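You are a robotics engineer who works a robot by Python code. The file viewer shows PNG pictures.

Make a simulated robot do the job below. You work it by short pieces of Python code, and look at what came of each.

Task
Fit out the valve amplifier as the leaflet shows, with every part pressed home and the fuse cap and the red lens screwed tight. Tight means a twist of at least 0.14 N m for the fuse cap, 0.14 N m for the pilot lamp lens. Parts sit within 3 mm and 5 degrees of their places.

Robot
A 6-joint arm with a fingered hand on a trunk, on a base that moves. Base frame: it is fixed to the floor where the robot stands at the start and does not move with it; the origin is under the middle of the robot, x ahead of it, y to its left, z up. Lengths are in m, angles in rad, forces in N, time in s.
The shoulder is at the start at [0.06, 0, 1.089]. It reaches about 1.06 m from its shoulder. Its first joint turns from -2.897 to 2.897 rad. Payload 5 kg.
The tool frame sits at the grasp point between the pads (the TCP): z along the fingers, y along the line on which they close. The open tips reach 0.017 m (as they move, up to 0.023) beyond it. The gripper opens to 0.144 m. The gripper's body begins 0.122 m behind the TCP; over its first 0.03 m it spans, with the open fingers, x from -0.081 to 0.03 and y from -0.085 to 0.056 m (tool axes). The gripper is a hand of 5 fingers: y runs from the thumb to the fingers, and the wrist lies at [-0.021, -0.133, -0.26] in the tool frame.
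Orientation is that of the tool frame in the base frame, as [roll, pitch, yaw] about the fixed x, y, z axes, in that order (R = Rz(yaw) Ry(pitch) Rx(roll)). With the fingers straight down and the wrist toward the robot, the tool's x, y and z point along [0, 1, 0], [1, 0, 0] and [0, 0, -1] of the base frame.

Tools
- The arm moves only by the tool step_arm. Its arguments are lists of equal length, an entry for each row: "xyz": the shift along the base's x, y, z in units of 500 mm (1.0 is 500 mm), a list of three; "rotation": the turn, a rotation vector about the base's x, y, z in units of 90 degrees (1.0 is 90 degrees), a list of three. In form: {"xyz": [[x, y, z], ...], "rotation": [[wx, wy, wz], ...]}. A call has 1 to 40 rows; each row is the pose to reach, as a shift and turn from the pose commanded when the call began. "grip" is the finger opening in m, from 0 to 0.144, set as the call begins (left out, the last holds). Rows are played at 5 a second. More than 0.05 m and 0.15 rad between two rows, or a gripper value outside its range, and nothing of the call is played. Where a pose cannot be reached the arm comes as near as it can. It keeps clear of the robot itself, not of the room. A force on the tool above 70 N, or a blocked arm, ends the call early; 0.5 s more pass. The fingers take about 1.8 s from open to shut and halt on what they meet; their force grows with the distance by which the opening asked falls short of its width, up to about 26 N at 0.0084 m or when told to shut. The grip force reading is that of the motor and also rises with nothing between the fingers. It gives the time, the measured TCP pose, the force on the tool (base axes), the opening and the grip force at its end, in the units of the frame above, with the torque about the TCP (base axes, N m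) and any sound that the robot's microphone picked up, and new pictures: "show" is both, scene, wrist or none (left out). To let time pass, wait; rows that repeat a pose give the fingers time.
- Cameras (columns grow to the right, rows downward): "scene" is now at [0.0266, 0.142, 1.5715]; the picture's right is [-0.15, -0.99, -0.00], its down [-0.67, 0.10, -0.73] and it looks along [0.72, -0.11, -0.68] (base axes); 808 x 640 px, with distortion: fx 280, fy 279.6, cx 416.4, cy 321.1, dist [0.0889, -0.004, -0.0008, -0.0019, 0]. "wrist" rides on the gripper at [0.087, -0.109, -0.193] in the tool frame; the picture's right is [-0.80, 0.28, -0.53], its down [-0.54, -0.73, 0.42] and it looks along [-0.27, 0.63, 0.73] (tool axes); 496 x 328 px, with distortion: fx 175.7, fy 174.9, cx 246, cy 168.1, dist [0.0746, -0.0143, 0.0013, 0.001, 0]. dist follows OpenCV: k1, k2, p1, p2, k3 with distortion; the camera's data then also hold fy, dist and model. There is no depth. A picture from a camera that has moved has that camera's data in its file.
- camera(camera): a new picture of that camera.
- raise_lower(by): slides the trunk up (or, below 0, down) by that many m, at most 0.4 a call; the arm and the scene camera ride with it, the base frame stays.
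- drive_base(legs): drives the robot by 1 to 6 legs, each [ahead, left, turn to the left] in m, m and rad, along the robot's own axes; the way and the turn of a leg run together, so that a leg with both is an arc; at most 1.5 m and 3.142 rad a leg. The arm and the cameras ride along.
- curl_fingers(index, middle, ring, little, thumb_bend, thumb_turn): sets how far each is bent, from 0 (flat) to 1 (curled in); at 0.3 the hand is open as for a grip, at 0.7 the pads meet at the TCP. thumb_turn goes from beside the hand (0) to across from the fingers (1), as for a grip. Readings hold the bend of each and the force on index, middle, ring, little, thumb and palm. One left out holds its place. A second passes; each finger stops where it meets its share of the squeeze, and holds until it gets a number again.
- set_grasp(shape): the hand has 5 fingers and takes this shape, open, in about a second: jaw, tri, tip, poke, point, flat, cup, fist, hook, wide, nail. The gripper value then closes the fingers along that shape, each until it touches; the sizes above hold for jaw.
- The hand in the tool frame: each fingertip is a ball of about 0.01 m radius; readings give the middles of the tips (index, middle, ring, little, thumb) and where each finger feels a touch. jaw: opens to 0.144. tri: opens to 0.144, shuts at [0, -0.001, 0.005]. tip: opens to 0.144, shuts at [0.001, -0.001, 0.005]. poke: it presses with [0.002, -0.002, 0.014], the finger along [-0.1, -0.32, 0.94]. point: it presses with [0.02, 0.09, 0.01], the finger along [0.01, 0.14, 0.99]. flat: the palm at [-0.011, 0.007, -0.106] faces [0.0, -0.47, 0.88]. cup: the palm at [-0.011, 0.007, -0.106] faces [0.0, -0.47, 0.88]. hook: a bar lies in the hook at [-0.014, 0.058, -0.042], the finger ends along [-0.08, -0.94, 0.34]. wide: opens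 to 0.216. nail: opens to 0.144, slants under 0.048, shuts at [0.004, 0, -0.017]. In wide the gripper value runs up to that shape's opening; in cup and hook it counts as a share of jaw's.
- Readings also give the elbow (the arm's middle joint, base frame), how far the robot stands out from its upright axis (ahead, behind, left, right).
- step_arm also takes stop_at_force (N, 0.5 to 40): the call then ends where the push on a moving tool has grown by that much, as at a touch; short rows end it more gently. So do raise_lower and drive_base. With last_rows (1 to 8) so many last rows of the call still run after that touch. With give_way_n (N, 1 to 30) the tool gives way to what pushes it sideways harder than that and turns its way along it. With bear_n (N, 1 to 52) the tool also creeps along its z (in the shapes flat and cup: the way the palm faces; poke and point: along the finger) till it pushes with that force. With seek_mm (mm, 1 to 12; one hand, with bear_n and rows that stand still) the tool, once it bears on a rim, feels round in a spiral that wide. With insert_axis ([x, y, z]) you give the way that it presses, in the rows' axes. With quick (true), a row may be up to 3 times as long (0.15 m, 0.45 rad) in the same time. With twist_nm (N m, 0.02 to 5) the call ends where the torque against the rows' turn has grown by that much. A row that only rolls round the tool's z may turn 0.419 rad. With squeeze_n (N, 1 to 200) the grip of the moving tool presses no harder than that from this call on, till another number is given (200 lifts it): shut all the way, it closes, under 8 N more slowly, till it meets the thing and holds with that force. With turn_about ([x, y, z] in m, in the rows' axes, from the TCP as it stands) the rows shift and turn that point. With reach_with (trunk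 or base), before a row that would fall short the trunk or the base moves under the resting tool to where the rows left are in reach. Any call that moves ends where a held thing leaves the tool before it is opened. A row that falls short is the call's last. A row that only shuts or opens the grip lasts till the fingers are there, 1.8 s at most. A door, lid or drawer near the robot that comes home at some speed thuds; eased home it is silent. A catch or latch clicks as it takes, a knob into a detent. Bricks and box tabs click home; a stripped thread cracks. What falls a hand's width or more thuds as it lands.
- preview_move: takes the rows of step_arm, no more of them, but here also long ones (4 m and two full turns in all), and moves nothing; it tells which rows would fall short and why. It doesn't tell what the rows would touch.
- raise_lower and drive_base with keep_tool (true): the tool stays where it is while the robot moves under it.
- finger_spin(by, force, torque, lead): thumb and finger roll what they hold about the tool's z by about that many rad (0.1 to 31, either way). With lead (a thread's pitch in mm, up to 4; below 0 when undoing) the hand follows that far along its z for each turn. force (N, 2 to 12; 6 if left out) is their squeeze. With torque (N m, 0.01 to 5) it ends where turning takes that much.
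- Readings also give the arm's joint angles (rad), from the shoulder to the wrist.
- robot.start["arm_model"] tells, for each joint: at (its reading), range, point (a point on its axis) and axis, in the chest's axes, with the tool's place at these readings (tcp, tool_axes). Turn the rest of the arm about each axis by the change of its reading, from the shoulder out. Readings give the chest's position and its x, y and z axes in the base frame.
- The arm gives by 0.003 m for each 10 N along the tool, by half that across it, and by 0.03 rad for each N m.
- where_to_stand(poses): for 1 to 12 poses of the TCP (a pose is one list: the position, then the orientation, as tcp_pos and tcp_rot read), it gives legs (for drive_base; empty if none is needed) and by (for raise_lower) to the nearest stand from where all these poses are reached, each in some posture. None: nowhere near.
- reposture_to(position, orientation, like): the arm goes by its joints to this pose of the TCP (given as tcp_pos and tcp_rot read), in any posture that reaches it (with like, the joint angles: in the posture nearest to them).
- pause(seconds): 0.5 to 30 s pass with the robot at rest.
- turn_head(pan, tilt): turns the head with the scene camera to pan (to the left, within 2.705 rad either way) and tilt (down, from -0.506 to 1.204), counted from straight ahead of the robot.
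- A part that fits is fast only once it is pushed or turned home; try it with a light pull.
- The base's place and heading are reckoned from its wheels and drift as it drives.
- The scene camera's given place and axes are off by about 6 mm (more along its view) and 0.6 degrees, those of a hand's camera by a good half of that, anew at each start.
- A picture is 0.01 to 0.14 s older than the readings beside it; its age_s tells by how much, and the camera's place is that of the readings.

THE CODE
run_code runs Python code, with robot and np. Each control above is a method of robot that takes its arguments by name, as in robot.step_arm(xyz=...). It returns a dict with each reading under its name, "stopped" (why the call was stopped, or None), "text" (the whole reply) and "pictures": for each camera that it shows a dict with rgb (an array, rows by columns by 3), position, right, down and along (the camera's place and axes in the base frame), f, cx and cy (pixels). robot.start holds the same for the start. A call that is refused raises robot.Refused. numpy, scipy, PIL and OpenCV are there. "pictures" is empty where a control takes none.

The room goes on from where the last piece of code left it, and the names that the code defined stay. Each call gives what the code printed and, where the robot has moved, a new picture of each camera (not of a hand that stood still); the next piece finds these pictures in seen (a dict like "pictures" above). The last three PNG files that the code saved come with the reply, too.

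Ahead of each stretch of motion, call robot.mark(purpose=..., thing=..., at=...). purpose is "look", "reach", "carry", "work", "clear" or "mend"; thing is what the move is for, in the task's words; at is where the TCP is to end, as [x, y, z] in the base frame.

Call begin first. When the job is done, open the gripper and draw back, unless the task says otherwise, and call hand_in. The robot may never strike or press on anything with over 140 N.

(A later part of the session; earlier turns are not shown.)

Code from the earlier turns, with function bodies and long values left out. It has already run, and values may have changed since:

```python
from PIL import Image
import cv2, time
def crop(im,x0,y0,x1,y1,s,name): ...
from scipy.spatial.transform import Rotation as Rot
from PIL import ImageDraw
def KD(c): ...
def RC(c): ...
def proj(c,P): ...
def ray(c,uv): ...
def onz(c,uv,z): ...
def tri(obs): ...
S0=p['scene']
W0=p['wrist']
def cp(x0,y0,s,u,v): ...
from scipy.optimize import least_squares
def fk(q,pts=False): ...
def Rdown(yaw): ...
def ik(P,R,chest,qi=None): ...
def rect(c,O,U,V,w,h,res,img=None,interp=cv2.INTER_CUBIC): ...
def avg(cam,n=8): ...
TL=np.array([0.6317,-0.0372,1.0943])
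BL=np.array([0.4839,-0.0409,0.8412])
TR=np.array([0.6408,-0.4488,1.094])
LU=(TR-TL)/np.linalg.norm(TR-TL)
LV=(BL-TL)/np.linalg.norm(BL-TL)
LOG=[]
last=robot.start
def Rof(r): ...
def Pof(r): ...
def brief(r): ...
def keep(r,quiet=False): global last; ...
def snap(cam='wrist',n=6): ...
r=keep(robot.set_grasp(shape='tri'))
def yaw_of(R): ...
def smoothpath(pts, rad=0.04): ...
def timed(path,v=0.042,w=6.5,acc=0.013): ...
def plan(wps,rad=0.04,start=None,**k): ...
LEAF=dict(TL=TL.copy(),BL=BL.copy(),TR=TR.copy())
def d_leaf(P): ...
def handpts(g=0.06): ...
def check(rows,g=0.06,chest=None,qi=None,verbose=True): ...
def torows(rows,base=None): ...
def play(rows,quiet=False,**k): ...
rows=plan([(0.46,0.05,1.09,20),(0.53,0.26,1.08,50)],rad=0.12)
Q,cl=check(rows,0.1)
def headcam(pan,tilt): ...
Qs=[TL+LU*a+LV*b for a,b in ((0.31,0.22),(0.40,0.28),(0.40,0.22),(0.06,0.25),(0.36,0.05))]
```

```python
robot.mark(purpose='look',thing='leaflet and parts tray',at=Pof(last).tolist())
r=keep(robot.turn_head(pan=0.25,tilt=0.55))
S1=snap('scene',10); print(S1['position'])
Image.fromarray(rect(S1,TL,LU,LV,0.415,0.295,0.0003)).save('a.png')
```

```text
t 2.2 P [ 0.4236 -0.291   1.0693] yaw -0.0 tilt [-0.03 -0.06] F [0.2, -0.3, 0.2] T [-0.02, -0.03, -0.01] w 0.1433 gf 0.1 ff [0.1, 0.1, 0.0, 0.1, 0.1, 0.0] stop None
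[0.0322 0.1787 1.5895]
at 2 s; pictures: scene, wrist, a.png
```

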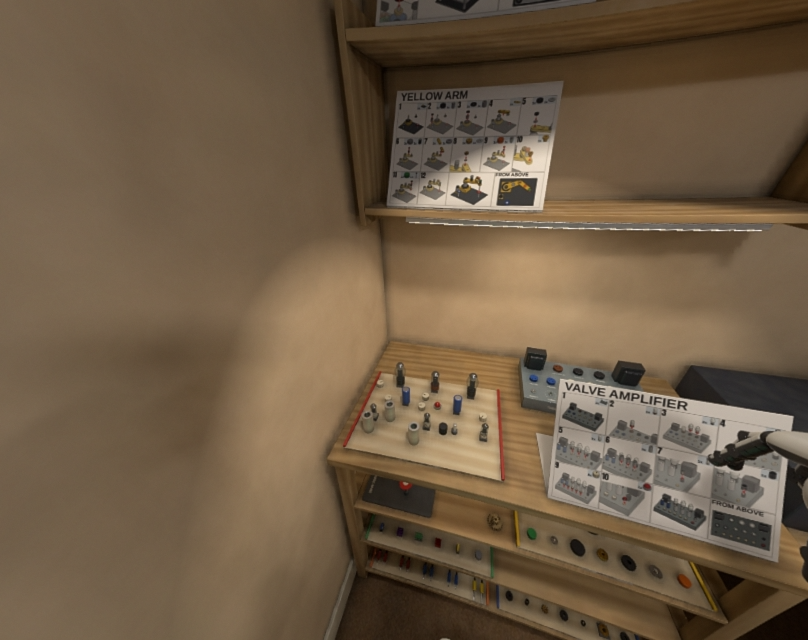

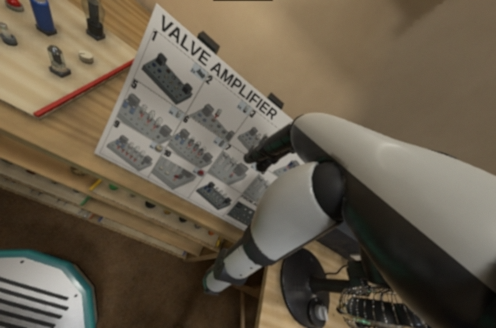

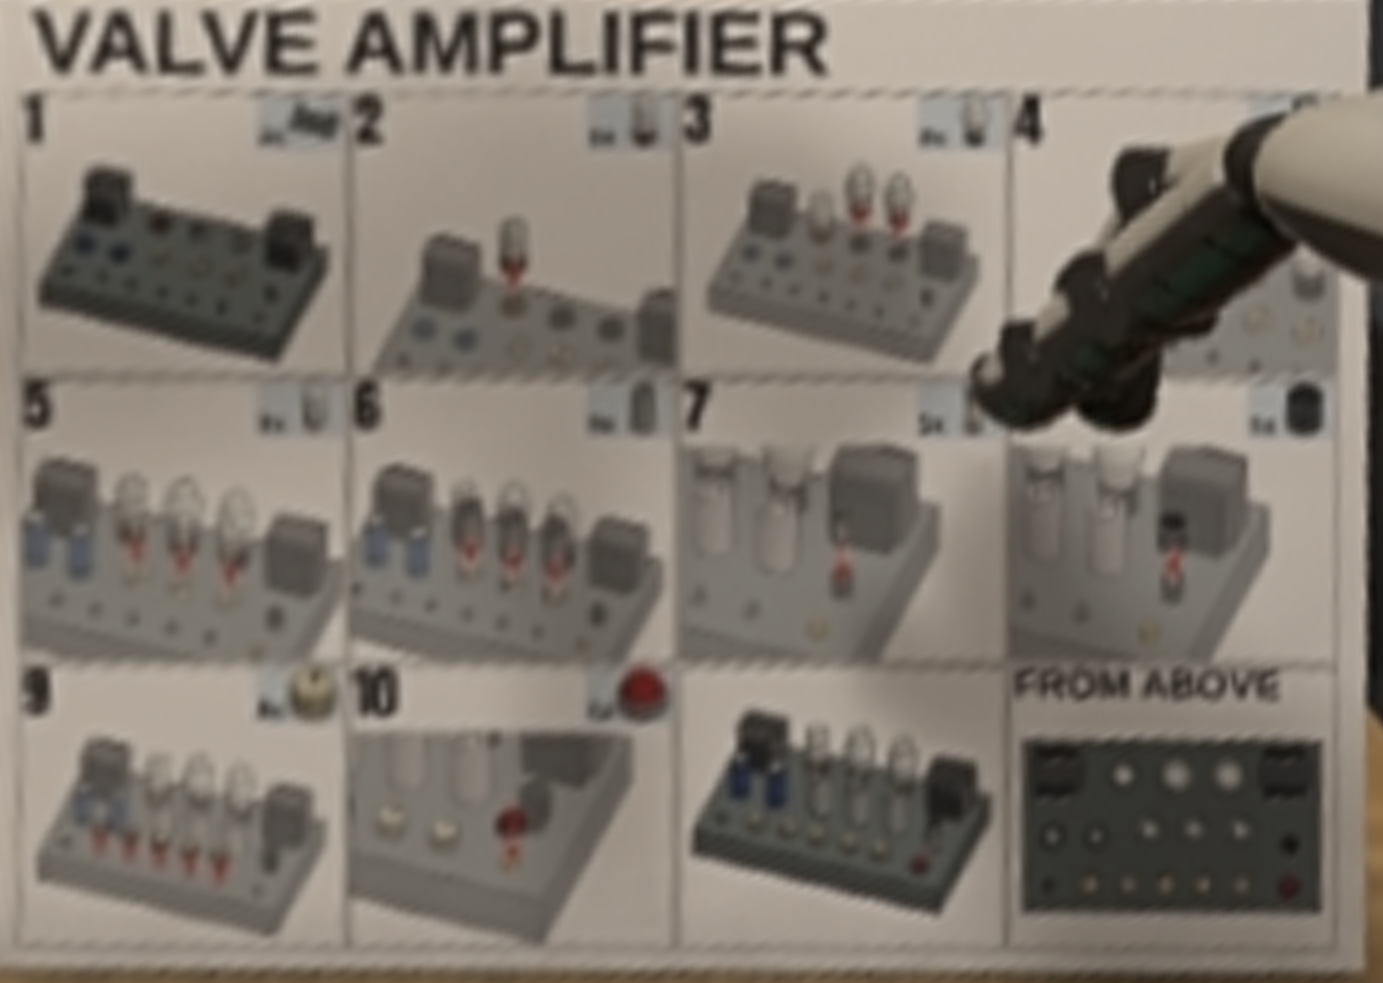

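```python
def stretch(a,lo=1,hi=99.7):
    a=a.astype(float);l,h=np.percentile(a,lo),np.percentile(a,hi);return np.clip((a-l)/(h-l)*255,0,255).astype(np.uint8)
Image.fromarray(stretch(rect(S1,TL+LU*0.07+LV*0.195,LU,LV,0.135,0.09,0.0001,interp=cv2.INTER_LANCZOS4))).save('a.png')
Image.fromarray(stretch(rect(S1,TL+LU*0.30+LV*0.21,LU,LV,0.105,0.07,0.00008,interp=cv2.INTER_LANCZOS4))).save('b.png')
crop(S1['rgb'],340,350,520,485,7,'c.png')
```

```text
at 2 s; pictures: a.png, b.png, c.png
```

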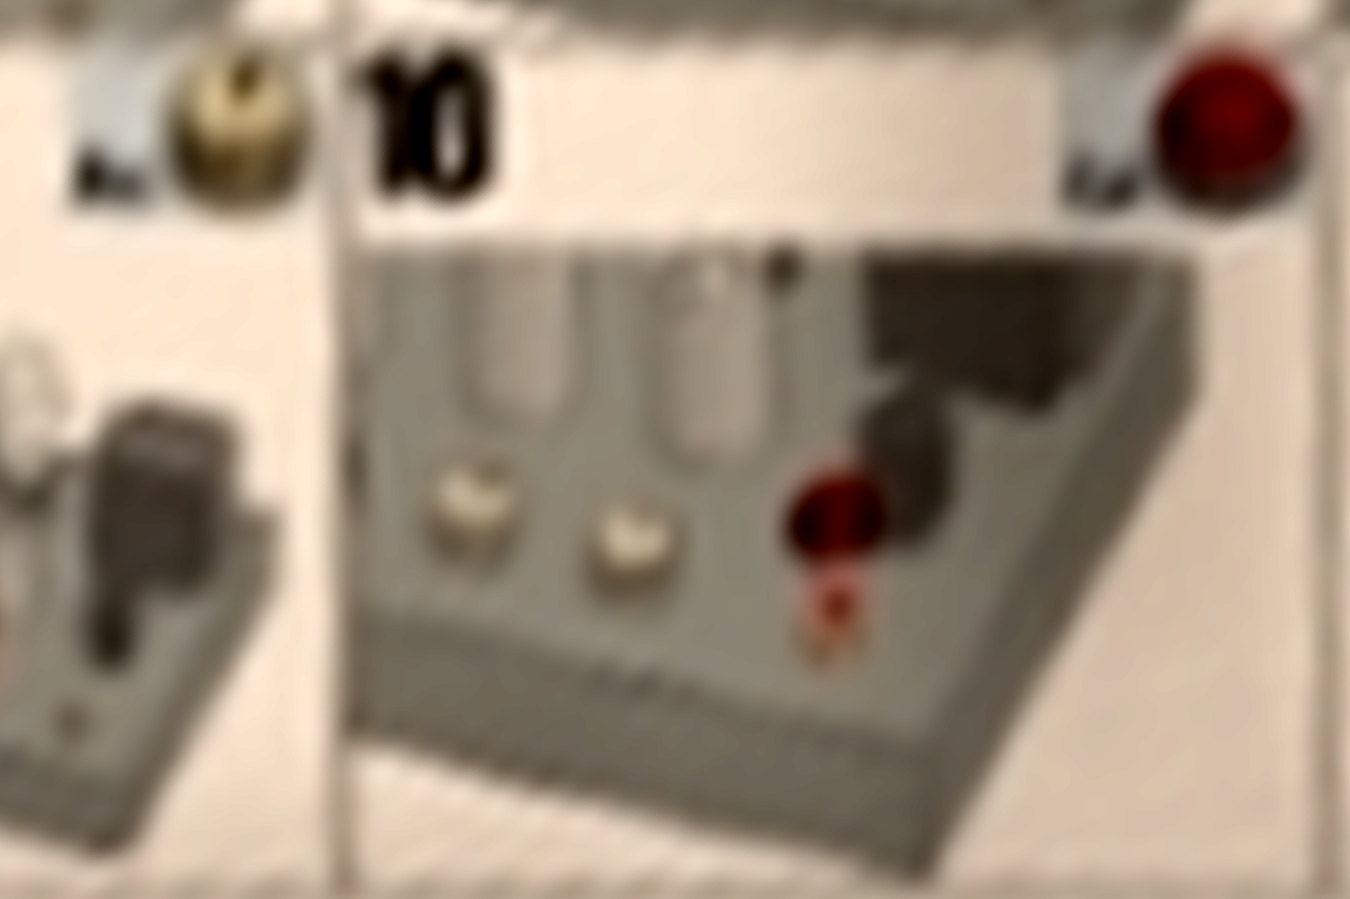

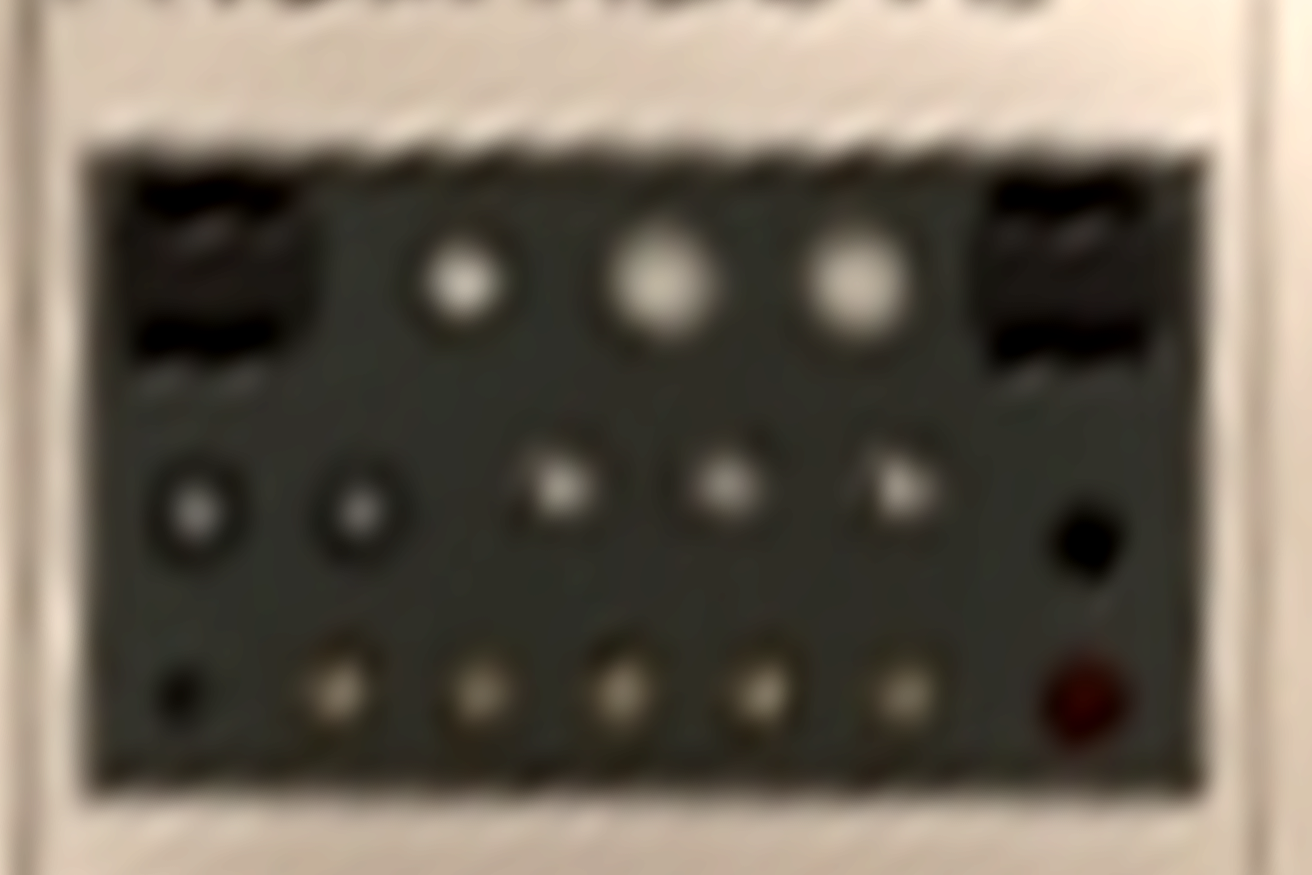

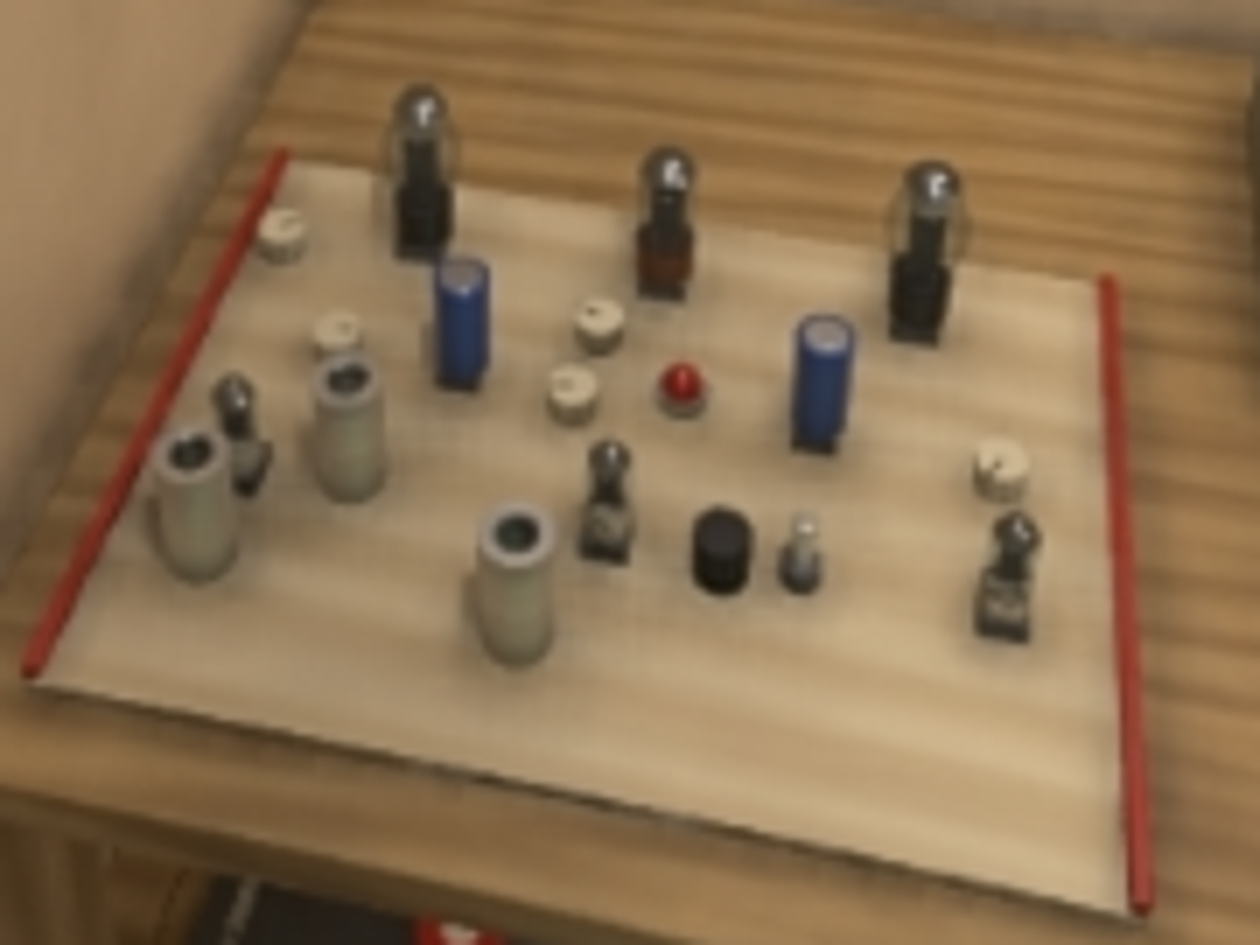

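```python
robot.mark(purpose='reach',thing='brown-based valve',at=[0.64,0.26,1.06])
rows=plan([(0.46,0.05,1.09,20),(0.53,0.24,1.06,40)],rad=0.12)
Q,cl=check(rows,0.1)
r=play(rows,grip=0.062)
print(r['joint angles'],r['stands out'],r['fingertips'],r['chest position'])
W1=snap('wrist')
```

```text
rows 17 ikerr 0.0000 clear leaf/wall/back/shelf [0.0846 0.2374 0.4126 0.2795] at [ 7 16 16 16] min|q6| 0.68 max dq [0.12 0.08 0.   0.06 0.04 0.04 0.11] qend [-0.35 -0.07  0.    2.05  0.21  0.68 -0.78]
t 6.6 P [0.5307 0.2402 1.0618] yaw 40.0 tilt [-0.28 -0.08] F [-0.9, 0.0, 0.4] T [0.01, -0.02, 0.01] w 0.0615 gf 0.1 ff [0.0, 0.0, 0.0, 0.0, 0.1, 0.0] stop None
    {"joints allow a turn about the tool's z of": [0.0, -1.745]}
[-0.344, -0.073, 0.0, 2.042, 0.206, 0.691, -0.785] [0.617, 0.319, 0.319, 0.319] [[0.0122, 0.0413, 0.0043], [-0.0129, 0.0408, 0.0051], [-0.0354, -0.01, -0.0775], [-0.0512, -0.0122, -0.0877], [-0.0001, -0.042, 0.0038]] [0.0008, 0.0005, 1.0897]
at 7 s; pictures: scene, wrist
```

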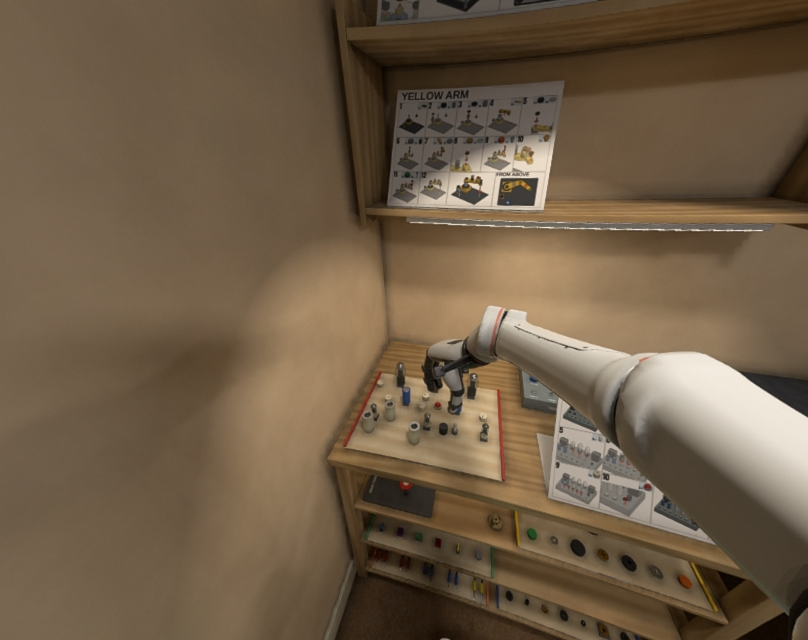

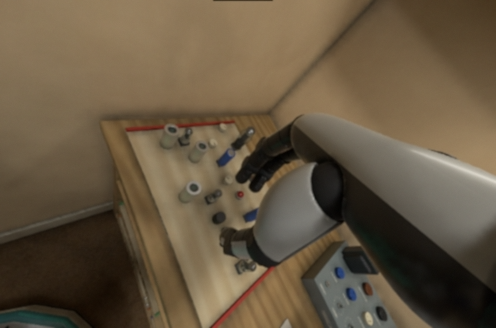

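```python
r=keep(robot.drive_base(legs=[[0.11,0,0]]))
print(r['text'])
W2=snap('wrist'); S2=snap('scene')
crop(W2['rgb'],120,90,440,328,4,'a.png')
```

```text
t 8.2 P [0.6408 0.2396 1.0608] yaw 39.9 tilt [-0.47 -0.02] F [0.0, -0.3, 0.0] T [0.02, 0.01, 0.0] w 0.0615 gf 0.0 ff [0.0, 0.0, 0.0, 0.1, 0.0, 0.0] stop None
time_s: 8.2
tcp_pos: [0.6408, 0.2396, 1.0608]
tcp_rot: [-3.135, -0.005, 2.267]
force: [0.0, -0.3, 0.0]
wrist_torque: [0.02, 0.01, 0.0]
width: 0.0615
gripper_force: 0.0
shape: tri
bend: [0.53, 0.53, 0.95, 0.96, 0.53, 1.0]
finger forces: [0.0, 0.0, 0.0, 0.1, 0.0, 0.0]
fingertips: [[0.0122, 0.0413, 0.0043], [-0.0129, 0.0408, 0.0051], [-0.0346, -0.0093, -0.079], [-0.0512, -0.0122, -0.0877], [-0.0001, -0.042, 0.0038]]
joint angles: [-0.344, -0.073, 0.0, 2.04, 0.206, 0.693, -0.787]
elbow: [0.181, 0.0026, 1.4436]
trunk travel left (down, up): [-0.498, 0.092]
robot x, y, heading: [0.1118, 0.0017, -0.004]
stands out: [0.617, 0.319, 0.319, 0.319]
chest position: [0.1101, 0.0014, 1.0892]
chest axes: [[1.0, -0.0018, -0.0006], [0.0018, 1.0, -0.0008], [0.0006, 0.0008, 1.0]]
head pan, tilt: [0.25, 0.552]
at 8 s; pictures: scene, wrist, a.png
```

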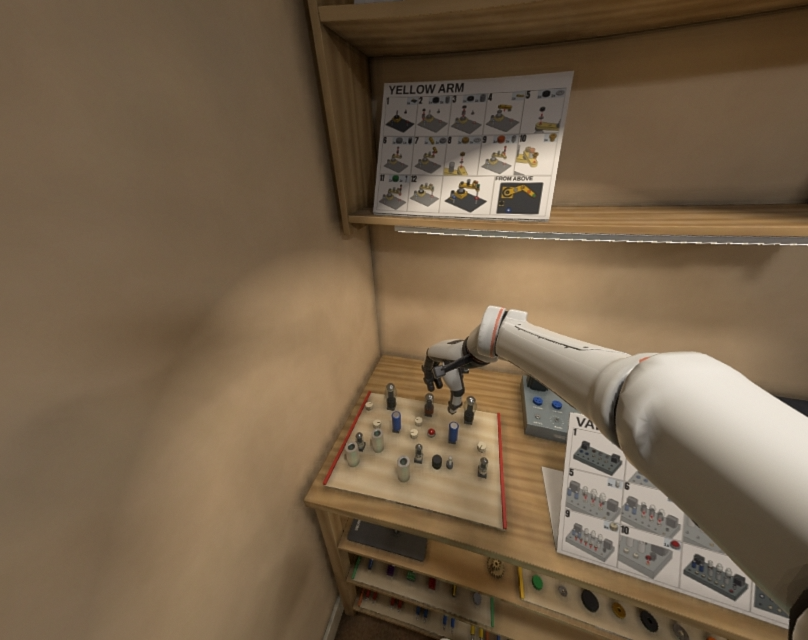

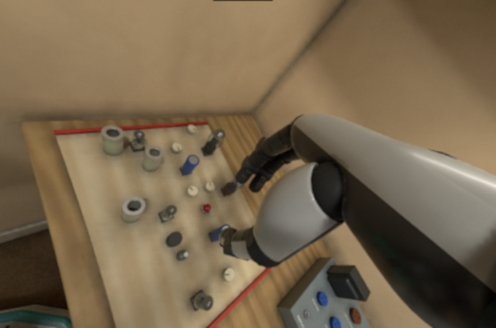

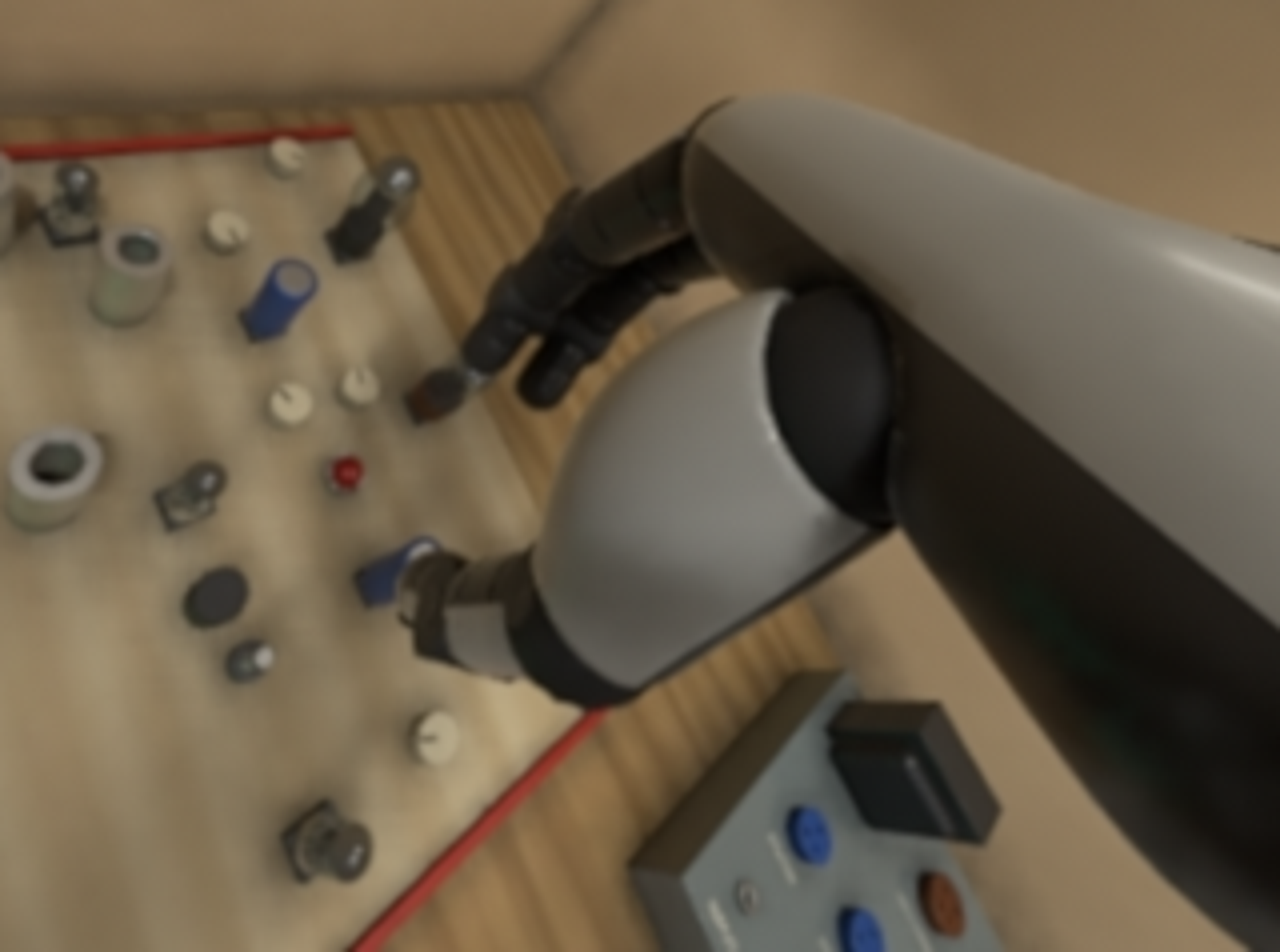

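```python
def zoom(c,x0,y0,x1,y1,s,name,marks=None,lines=None,gamma=1.0,st=False):
    im=c['rgb'][y0:y1,x0:x1]
    if gamma!=1: im=(255*(c['f32'][y0:y1,x0:x1]/255 if 'f32' in c else im/255.)**gamma).astype(np.uint8)
    if st: im=stretch(im,0.3,99.8)
    a=Image.fromarray(im).resize(((x1-x0)*s,(y1-y0)*s),Image.BICUBIC); d=ImageDraw.Draw(a)
    T=lambda uv:[((u-x0+.5)*s-.5,(v-y0+.5)*s-.5) for u,v in np.atleast_2d(uv)]
    if marks is not None:
        for u,v in T(proj(c,marks)): d.line([(u-4,v),(u+4,v)],fill=(0,255,0));d.line([(u,v-4),(u,v+4)],fill=(0,255,0))
    for L in (lines or []): d.line(T(proj(c,L)),fill=(0,255,255))
    a.save(name)
zoom(W2,90,115,250,320,7,'a.png',gamma=0.8)
zoom(W1,150,115,270,285,8,'b.png',gamma=0.8)
zoom(S2,335,375,500,490,8,'c.png',gamma=0.8)
```

```text
at 8 s; pictures: a.png, b.png, c.png
```

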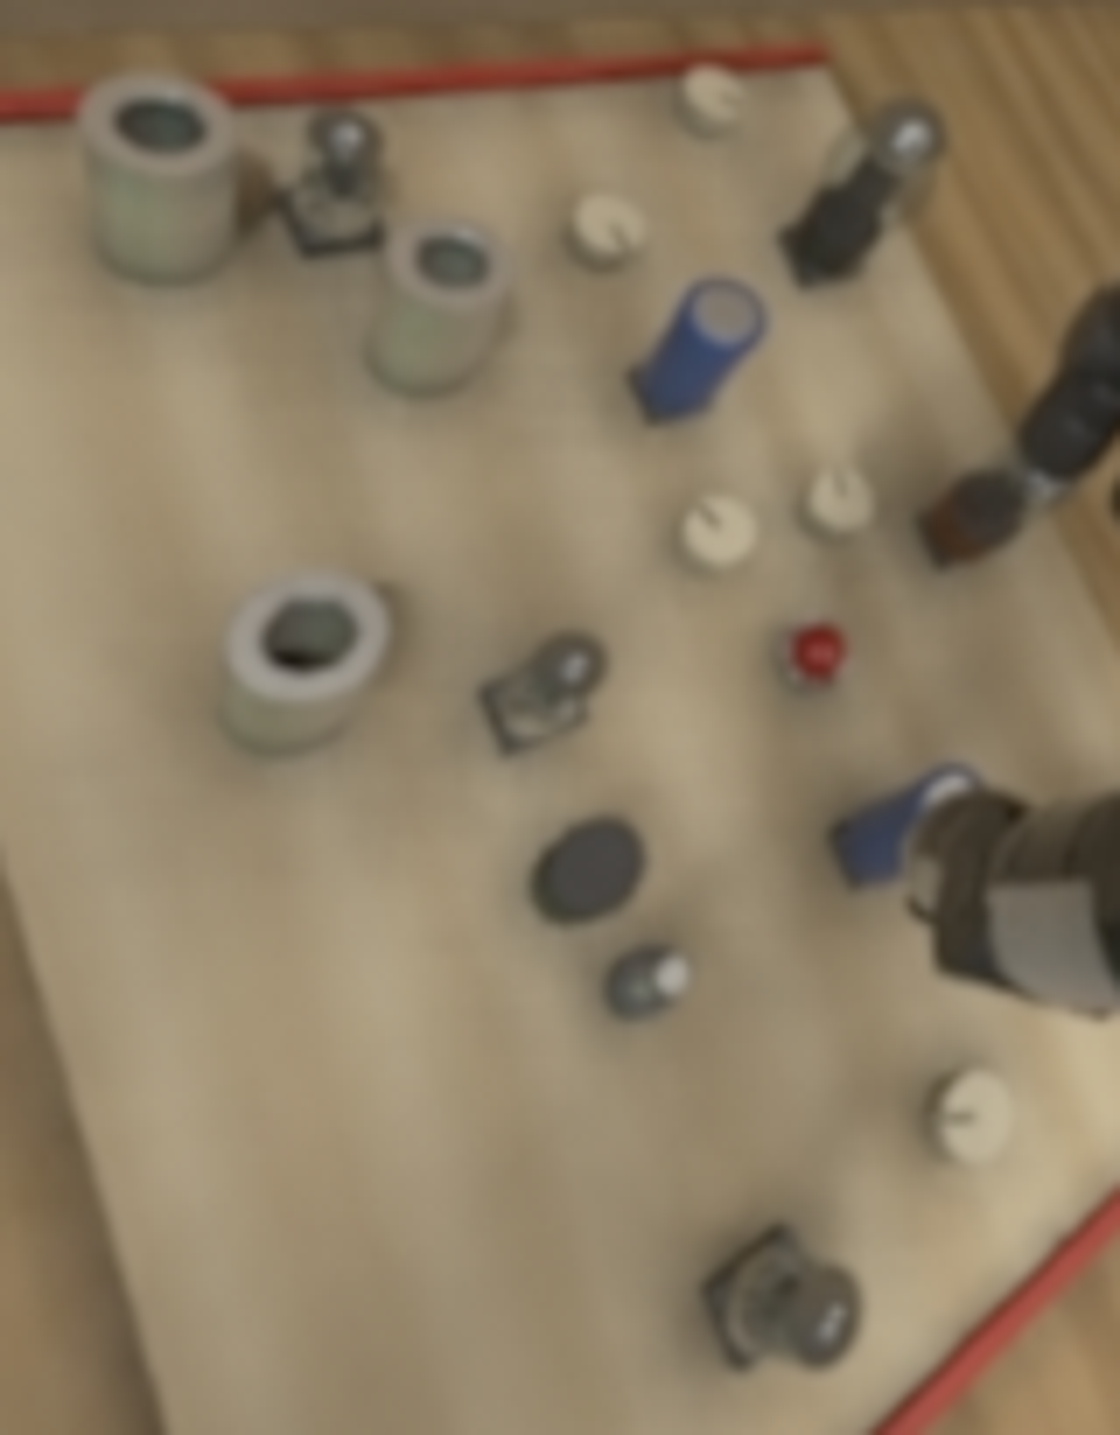

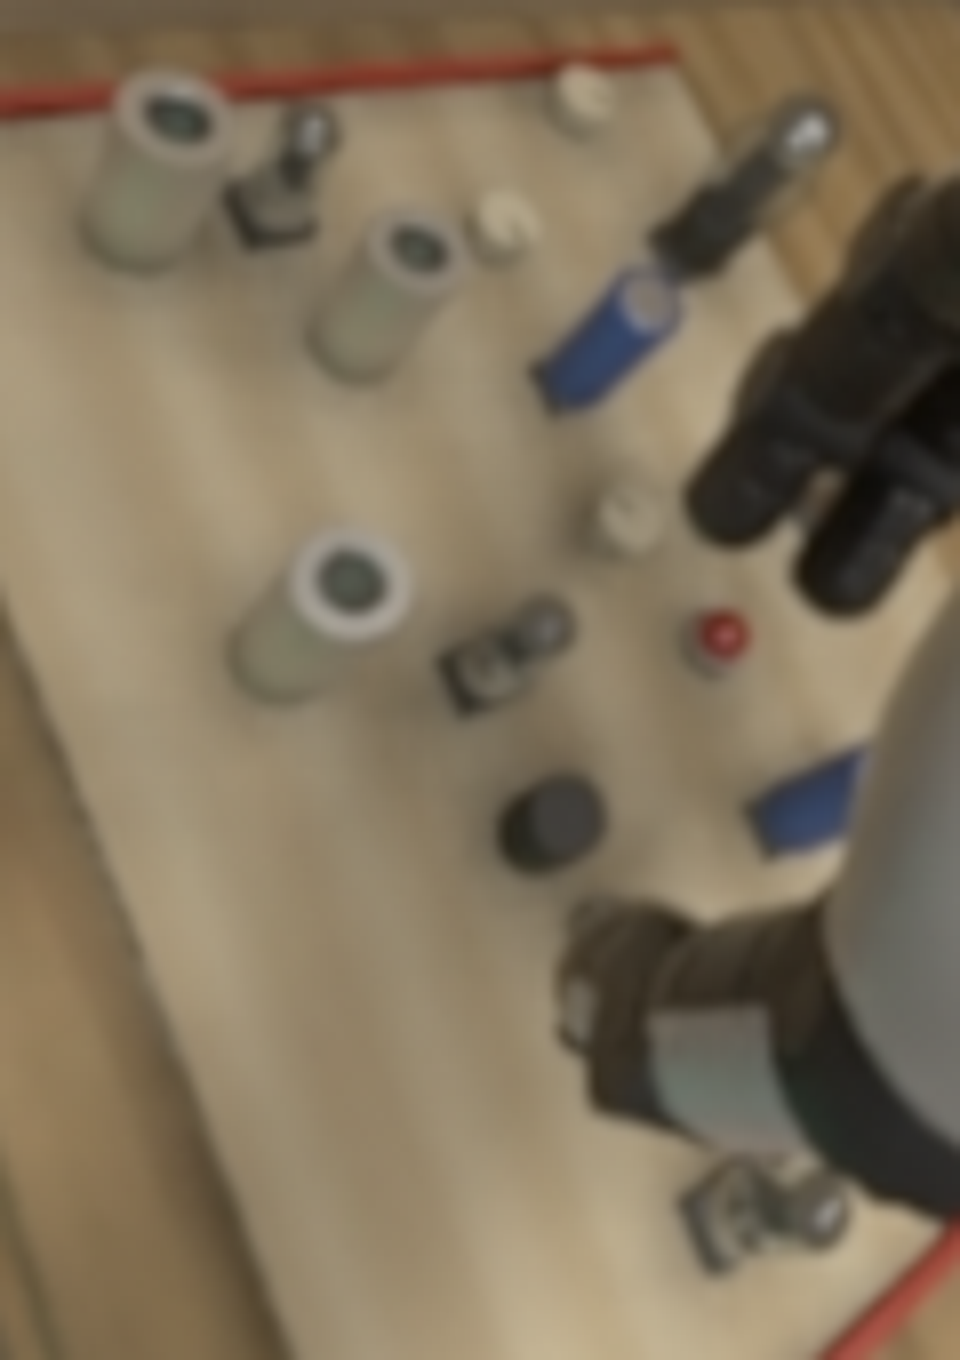

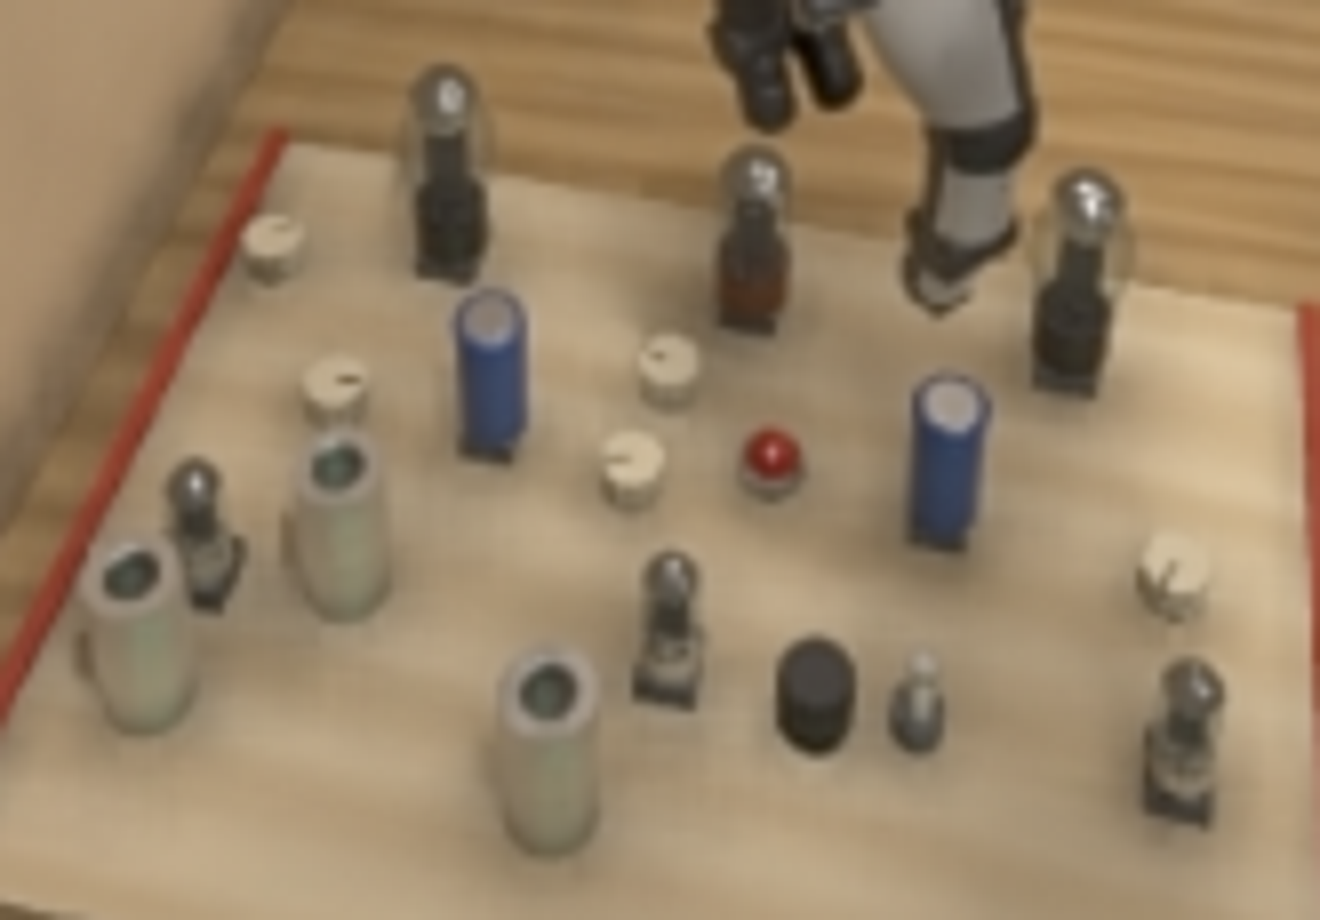

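```python
W0=dict(W0);W0['P']=Pof(robot.start);W0['R']=Rof(robot.start)
for c in (W0,W1,W2): print(c['R'].T@(c['position']-c['P']),(RC(c)@c['R']).ravel())
VIEWS={};OBS=[]
def addview(n,c,kind,pre=False): VIEWS[n]=dict(c=c,kind=kind,pre=pre)
def addobs(n,x0,y0,s,d,sig=0.3):
    for k,uv in d.items():
        OBS[:]=[o for o in OBS if not(o[0]==n and o[1]==k)]
        OBS.append((n,k,np.array(cp(x0,y0,s,*uv)),sig*(2 if k[:2] in('pv','sv','re','le') else 1)))
addview('S0',S0,'s',True);addview('S1',S1,'s',True);addview('S2',S2,'s');addview('W0',W0,'w',True);addview('W1',W1,'w',True);addview('W2',W2,'w')
addobs('W2',90,115,7,dict(k1=(711,94),k2=(607,227),k3=(841,498),k4=(720,530),k5=(973,1114),cap1=(724,315),sh1=(159,124),sh2=(451,260),sh3=(310,634),lens=(819,651),fcap=(596,863),fuse=(671,973),pv1=(906,134),sv1=(344,139),sv2=(571,664),sv3=(821,1314)))
addobs('W1',150,115,8,dict(k1=(585,94),k2=(506,220),k4=(629,517),cap1=(648,298),sh1=(177,117),sh2=(417,246),sh3=(352,581),lens=(724,634),fcap=(564,813),pv1=(800,133),sv1=(310,133),sv2=(541,628),sv3=(813,1209)))
addobs('S2',335,375,8,dict(k1=(273,236),k2=(336,381),k3=(669,359),k4=(633,459),k5=(1175,565),cap1=(490,318),cap2=(951,406),sh1=(131,574),sh2=(337,465),sh3=(548,691),lens=(772,454),fcap=(817,672),fuse=(922,663),pv1=(444,97),rect=(757,180),pv2=(1088,204),sv1=(194,485),sv2=(671,577),sv3=(1192,687)))
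addobs('S1',340,350,7,dict(k1=(283,228),k2=(338,332),k3=(600,318),k4=(574,386),k5=(1002,461),cap1=(461,274),cap2=(827,334),sh1=(191,450),sh2=(348,378),sh3=(516,533),lens=(682,383),fcap=(723,530),fuse=(805,524),pv1=(421,110),rect=(670,171),pv2=(933,187),sv1=(232,393),sv2=(609,459),sv3=(1016,533)))
addobs('S0',240,290,6,dict(k1=(247,337),k2=(326,407),k3=(571,326),k4=(560,387),k5=(920,335),cap1=(429,326),cap2=(763,283),sh1=(203,547),sh2=(341,441),sh3=(533,514),lens=(654,357),fcap=(712,458),fuse=(777,434),pv1=(347,197),rect=(597,190),pv2=(821,142),sv1=(233,486),sv2=(601,434),sv3=(937,381)))
addobs('W0',0,0,8,dict(k5=(690,436),fuse=(28,207),sv3=(438,400)),0.4)
addobs('W0',80,0,5,dict(LTL=(386,16),LBL=(75,768)),0.6);addobs('S0',410,255,6,dict(LTL=(222,236),LBL=(260,812)),0.6)
addobs('S0',410,255,6,dict(Sb=(226,188),Sc1=(119,270),Sc2=(203,265),jack=(127,343),Sp1=(317,181),Sp2=(408,171)),0.5)
addobs('W2',120,90,4,dict(Sb=(943,903),Sc1=(812,834),jack=(748,895)),0.5)
CAL=dict(w=np.zeros(6),s=np.zeros(6),pre=np.zeros(3));VN={};PTS={}
def corr(c,kind,m=None,vn=None,pre=None):
    m=CAL[kind] if m is None else m
    Rc=RC(c).T; pos=np.array(c['position'])+Rc@m[:3]; Rc=Rc@Rot.from_rotvec(m[3:]).as_matrix()
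    if vn is not None:
        dR=Rot.from_rotvec(vn[3:]).as_matrix(); o=c['P'] if kind=='w' else pos
        pos=o+dR@(pos-o)+vn[:3]; Rc=dR@Rc
    if pre is not None:
        dR=Rot.from_rotvec([0,0,pre[2]]).as_matrix(); pos=dR@pos+[pre[0],pre[1],0]; Rc=dR@Rc
    o=dict(c);o.update(position=pos,right=Rc[:,0],down=Rc[:,1],along=Rc[:,2]);return o
SAMEZ=[['k1','k2','k3','k4','k5'],['cap1','cap2'],['sh1','sh2','sh3'],['sv1','sv2','sv3'],['pv1','pv2'],['Sb','Sp1','Sp2'],['Sc1','Sc2']]
EXTRA=[]
def BA(verbose=True):
    names=sorted({o[1] for o in OBS}); vs=list(VIEWS)
    for n in names:
        if n not in PTS:
            ob=[(VIEWS[o[0]]['c'],o[2]) for o in OBS if o[1]==n]
            PTS[n]=tri(ob)[0] if len(ob)>1 else onz(ob[0][0],ob[0][1],0.89)
    x0=np.r_[CAL['w'],CAL['s'],CAL['pre'],np.ravel([VN.get(v,np.zeros(6)) for v in vs]),np.ravel([PTS[n] for n in names])]
    ni={n:i for i,n in enumerate(names)}; by={v:[o for o in OBS if o[0]==v] for v in vs}; nv=len(vs)
    def f(x,det=False):
        vn=x[15:15+6*nv].reshape(-1,6);X=x[15+6*nv:].reshape(-1,3);res=[x[:6]/([.0025]*3+[.005]*3),x[6:12]/([.004,.004,.007]+[.008]*3),x[12:15]/[.002,.002,.003]];D={}
        for i,v in enumerate(vs):
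            V=VIEWS[v];res.append(vn[i]/([.0005]*3+[.0025]*3 if V['kind']=='w' else [.0005]*3+[.0015]*3))
            if not by[v]: continue
            c=corr(V['c'],V['kind'],x[:6] if V['kind']=='w' else x[6:12],vn[i],x[12:15] if V['pre'] else None)
            e=proj(c,X[[ni[o[1]] for o in by[v]]])-np.array([o[2] for o in by[v]]);D[v]=e
            res.append((e/np.array([o[3] for o in by[v]])[:,None]).ravel())
        for g in SAMEZ:
            zz=np.array([X[ni[n],2] for n in g if n in ni])
            if len(zz): res.append((zz-zz.mean())/0.0003)
        for fn in EXTRA: res.append(np.atleast_1d(fn({n:X[ni[n]] for n in names},x[:6])))
        return D if det else np.concatenate(res)
    s=least_squares(f,x0,x_scale=0.001,loss='soft_l1',f_scale=2.0);x=s.x
    CAL['w'],CAL['s'],CAL['pre']=x[:6],x[6:12],x[12:15]
    for i,v in enumerate(vs): VN[v]=x[15+6*i:21+6*i]
    X=x[15+6*nv:].reshape(-1,3);sd=np.sqrt(np.diag(np.linalg.pinv(s.jac.T@s.jac)))
    for n in names: PTS[n]=X[ni[n]].copy()
    if verbose:
        print('w',x[:6],'sd',sd[:6]);print('s',x[6:12],'pre',x[12:15])
        for v,e in f(x,True).items(): print(v,'rms %.2f'%np.sqrt((e**2).mean()),'vn',np.round(VN[v]*1000,1),[(o[1],np.round(ee,1).tolist()) for o,ee in zip(by[v],e) if np.abs(ee).max()>2.5*o[3]])
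        for n in names: print(n,PTS[n],np.round(sd[15+6*nv+3*ni[n]:][:3]*1000,1))
def cam(v):
    V=VIEWS[v];return corr(V['c'],V['kind'],None,VN.get(v),CAL['pre'] if V['pre'] else None)
BA()
```

```text
[ 0.0872 -0.108  -0.1942] [-0.7979  0.2841 -0.5317 -0.5406 -0.7275  0.4226 -0.2667  0.6246  0.734 ]
[ 0.0862 -0.1088 -0.1917] [-0.797   0.2829 -0.5337 -0.5417 -0.7255  0.4244 -0.2671  0.6274  0.7315]
[ 0.0856 -0.1097 -0.1924] [-0.7954  0.2818 -0.5366 -0.5429 -0.725   0.4239 -0.2696  0.6284  0.7297]
w [ 0.0014  0.0003  0.0003 -0.0017  0.0018 -0.0023] sd [0.0022 0.0021 0.0024 0.0038 0.0038 0.0027]
s [-0.0021  0.0027 -0.0059  0.0004 -0.0006 -0.002 ] pre [ 0.0016 -0.0006 -0.0013]
S0 rms 0.18 vn [-0.   0.   0.  -0.3 -0.3  0.4] []
S1 rms 0.13 vn [-0.   0.  -0.   0.5  0.1  0. ] []
S2 rms 0.09 vn [ 0.  -0.  -0.  -0.3  0.3 -0.4] []
W0 rms 0.19 vn [-0.  -0.  -0.1 -1.4  0.8 -0.1] []
W1 rms 0.21 vn [ 0.2 -0.1  0.1 -0.5 -0.5  0.1] []
W2 rms 0.15 vn [-0.1  0.1  0.1  1.5  0.7  0.2] []
LBL [ 0.4881 -0.0421  0.8316] [3.5 2.8 4.8]
LTL [ 0.638  -0.0378  1.0902] [4.1 2.9 3. ]
Sb [ 0.9396 -0.1268  0.8931] [7.2 5.3 5.4]
Sc1 [ 0.8622 -0.0373  0.8933] [6.5 4.5 5.5]
Sc2 [ 0.8589 -0.0923  0.8933] [7.7 4.5 5.5]
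Sp1 [ 0.9384 -0.1907  0.8931] [8.4 5.3 5.4]
Sp2 [ 0.9399 -0.256   0.8931] [8.5 5.7 5.4]
cap1 [0.6819 0.3821 0.9034] [4.1 2.9 3.9]
cap2 [0.6867 0.2081 0.9034] [4.3 2.6 4. ]
fcap [0.6025 0.241  0.8617] [3.4 2.4 3.8]
fuse [0.6091 0.2059 0.8691] [3.4 2.4 3.6]
jack [ 0.803  -0.0321  0.8847] [5.6 4.2 5.3]
k1 [0.7419 0.4992 0.8502] [4.5 3.4 3.5]
k2 [0.6805 0.4469 0.8502] [4.  3.1 3.5]
k3 [0.7221 0.3223 0.8502] [4.2 2.8 3.5]
k4 [0.6755 0.3248 0.8502] [3.9 2.7 3.5]
k5 [0.6826 0.1235 0.8502] [3.8 2.6 3.5]
lens [0.6941 0.2745 0.8457] [5.4 2.8 6.4]
pv1 [0.7625 0.427  0.9279] [6.6 4.1 6. ]
pv2 [0.7713 0.1689 0.9279] [7.  3.  6.1]
rect [0.7546 0.2954 0.9236] [18.1  4.4 17.4]
sh1 [0.5573 0.4678 0.8991] [3.2 2.8 3.4]
sh2 [0.612  0.4161 0.8991] [3.5 2.8 3.4]
sh3 [0.5515 0.3202 0.8991] [3.1 2.3 3.4]
sv1 [0.5997 0.4659 0.8893] [3.5 3.  3.4]
sv2 [0.6054 0.2926 0.8893] [3.4 2.5 3.4]
sv3 [0.6111 0.1193 0.8894] [3.4 2.5 3.4]
at 8 s; pictures: none, as the robot has not moved
```

```python
robot.mark(purpose='reach',thing='brown-based valve',at=[0.765,0.297,0.905])
rows=plan([(0.755,0.294,1.01,28),(0.765,0.297,0.972,25)],rad=0.05)
Q,cl=check(rows,0.06)
r=play(rows)
W3=snap('wrist'); S3=snap('scene'); addview('W3',W3,'w');addview('S3',S3,'s')
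zoom(cam('W3'),20,40,280,328,5,'a.png',marks=list(PTS.values()),gamma=0.8)
zoom(cam('S3'),380,320,500,440,9,'b.png',gamma=0.8)
print(r['joint angles'],r['fingertips'])
```

```text
rows 8 ikerr 0.0000 clear leaf/wall/back/shelf [0.1967 0.1902 0.1862 0.1441] at [0 7 7 4] min|q6| 0.45 max dq [0.02 0.1  0.   0.08 0.08 0.04 0.15] qend [-0.43  0.35  0.    1.76 -0.1   0.45 -0.14]
t 10.8 P [0.7638 0.297  0.973 ] yaw 25.4 tilt [ 0.21 -0.09] F [0.1, 0.1, 0.1] T [-0.01, -0.03, -0.05] w 0.0615 gf 0.1 ff [0.1, 0.1, 0.1, 0.1, 0.0, 0.1] stop None
    {"joints allow a turn about the tool's z of": [0.0, 0.0]}
[-0.429, 0.344, 0.0, 1.761, -0.098, 0.449, -0.141] [[0.0122, 0.0413, 0.0043], [-0.0129, 0.0408, 0.0051], [-0.0346, -0.0093, -0.079], [-0.0512, -0.0122, -0.0877], [-0.0001, -0.042, 0.0038]]
at 11 s; pictures: scene, wrist, a.png, b.png
```

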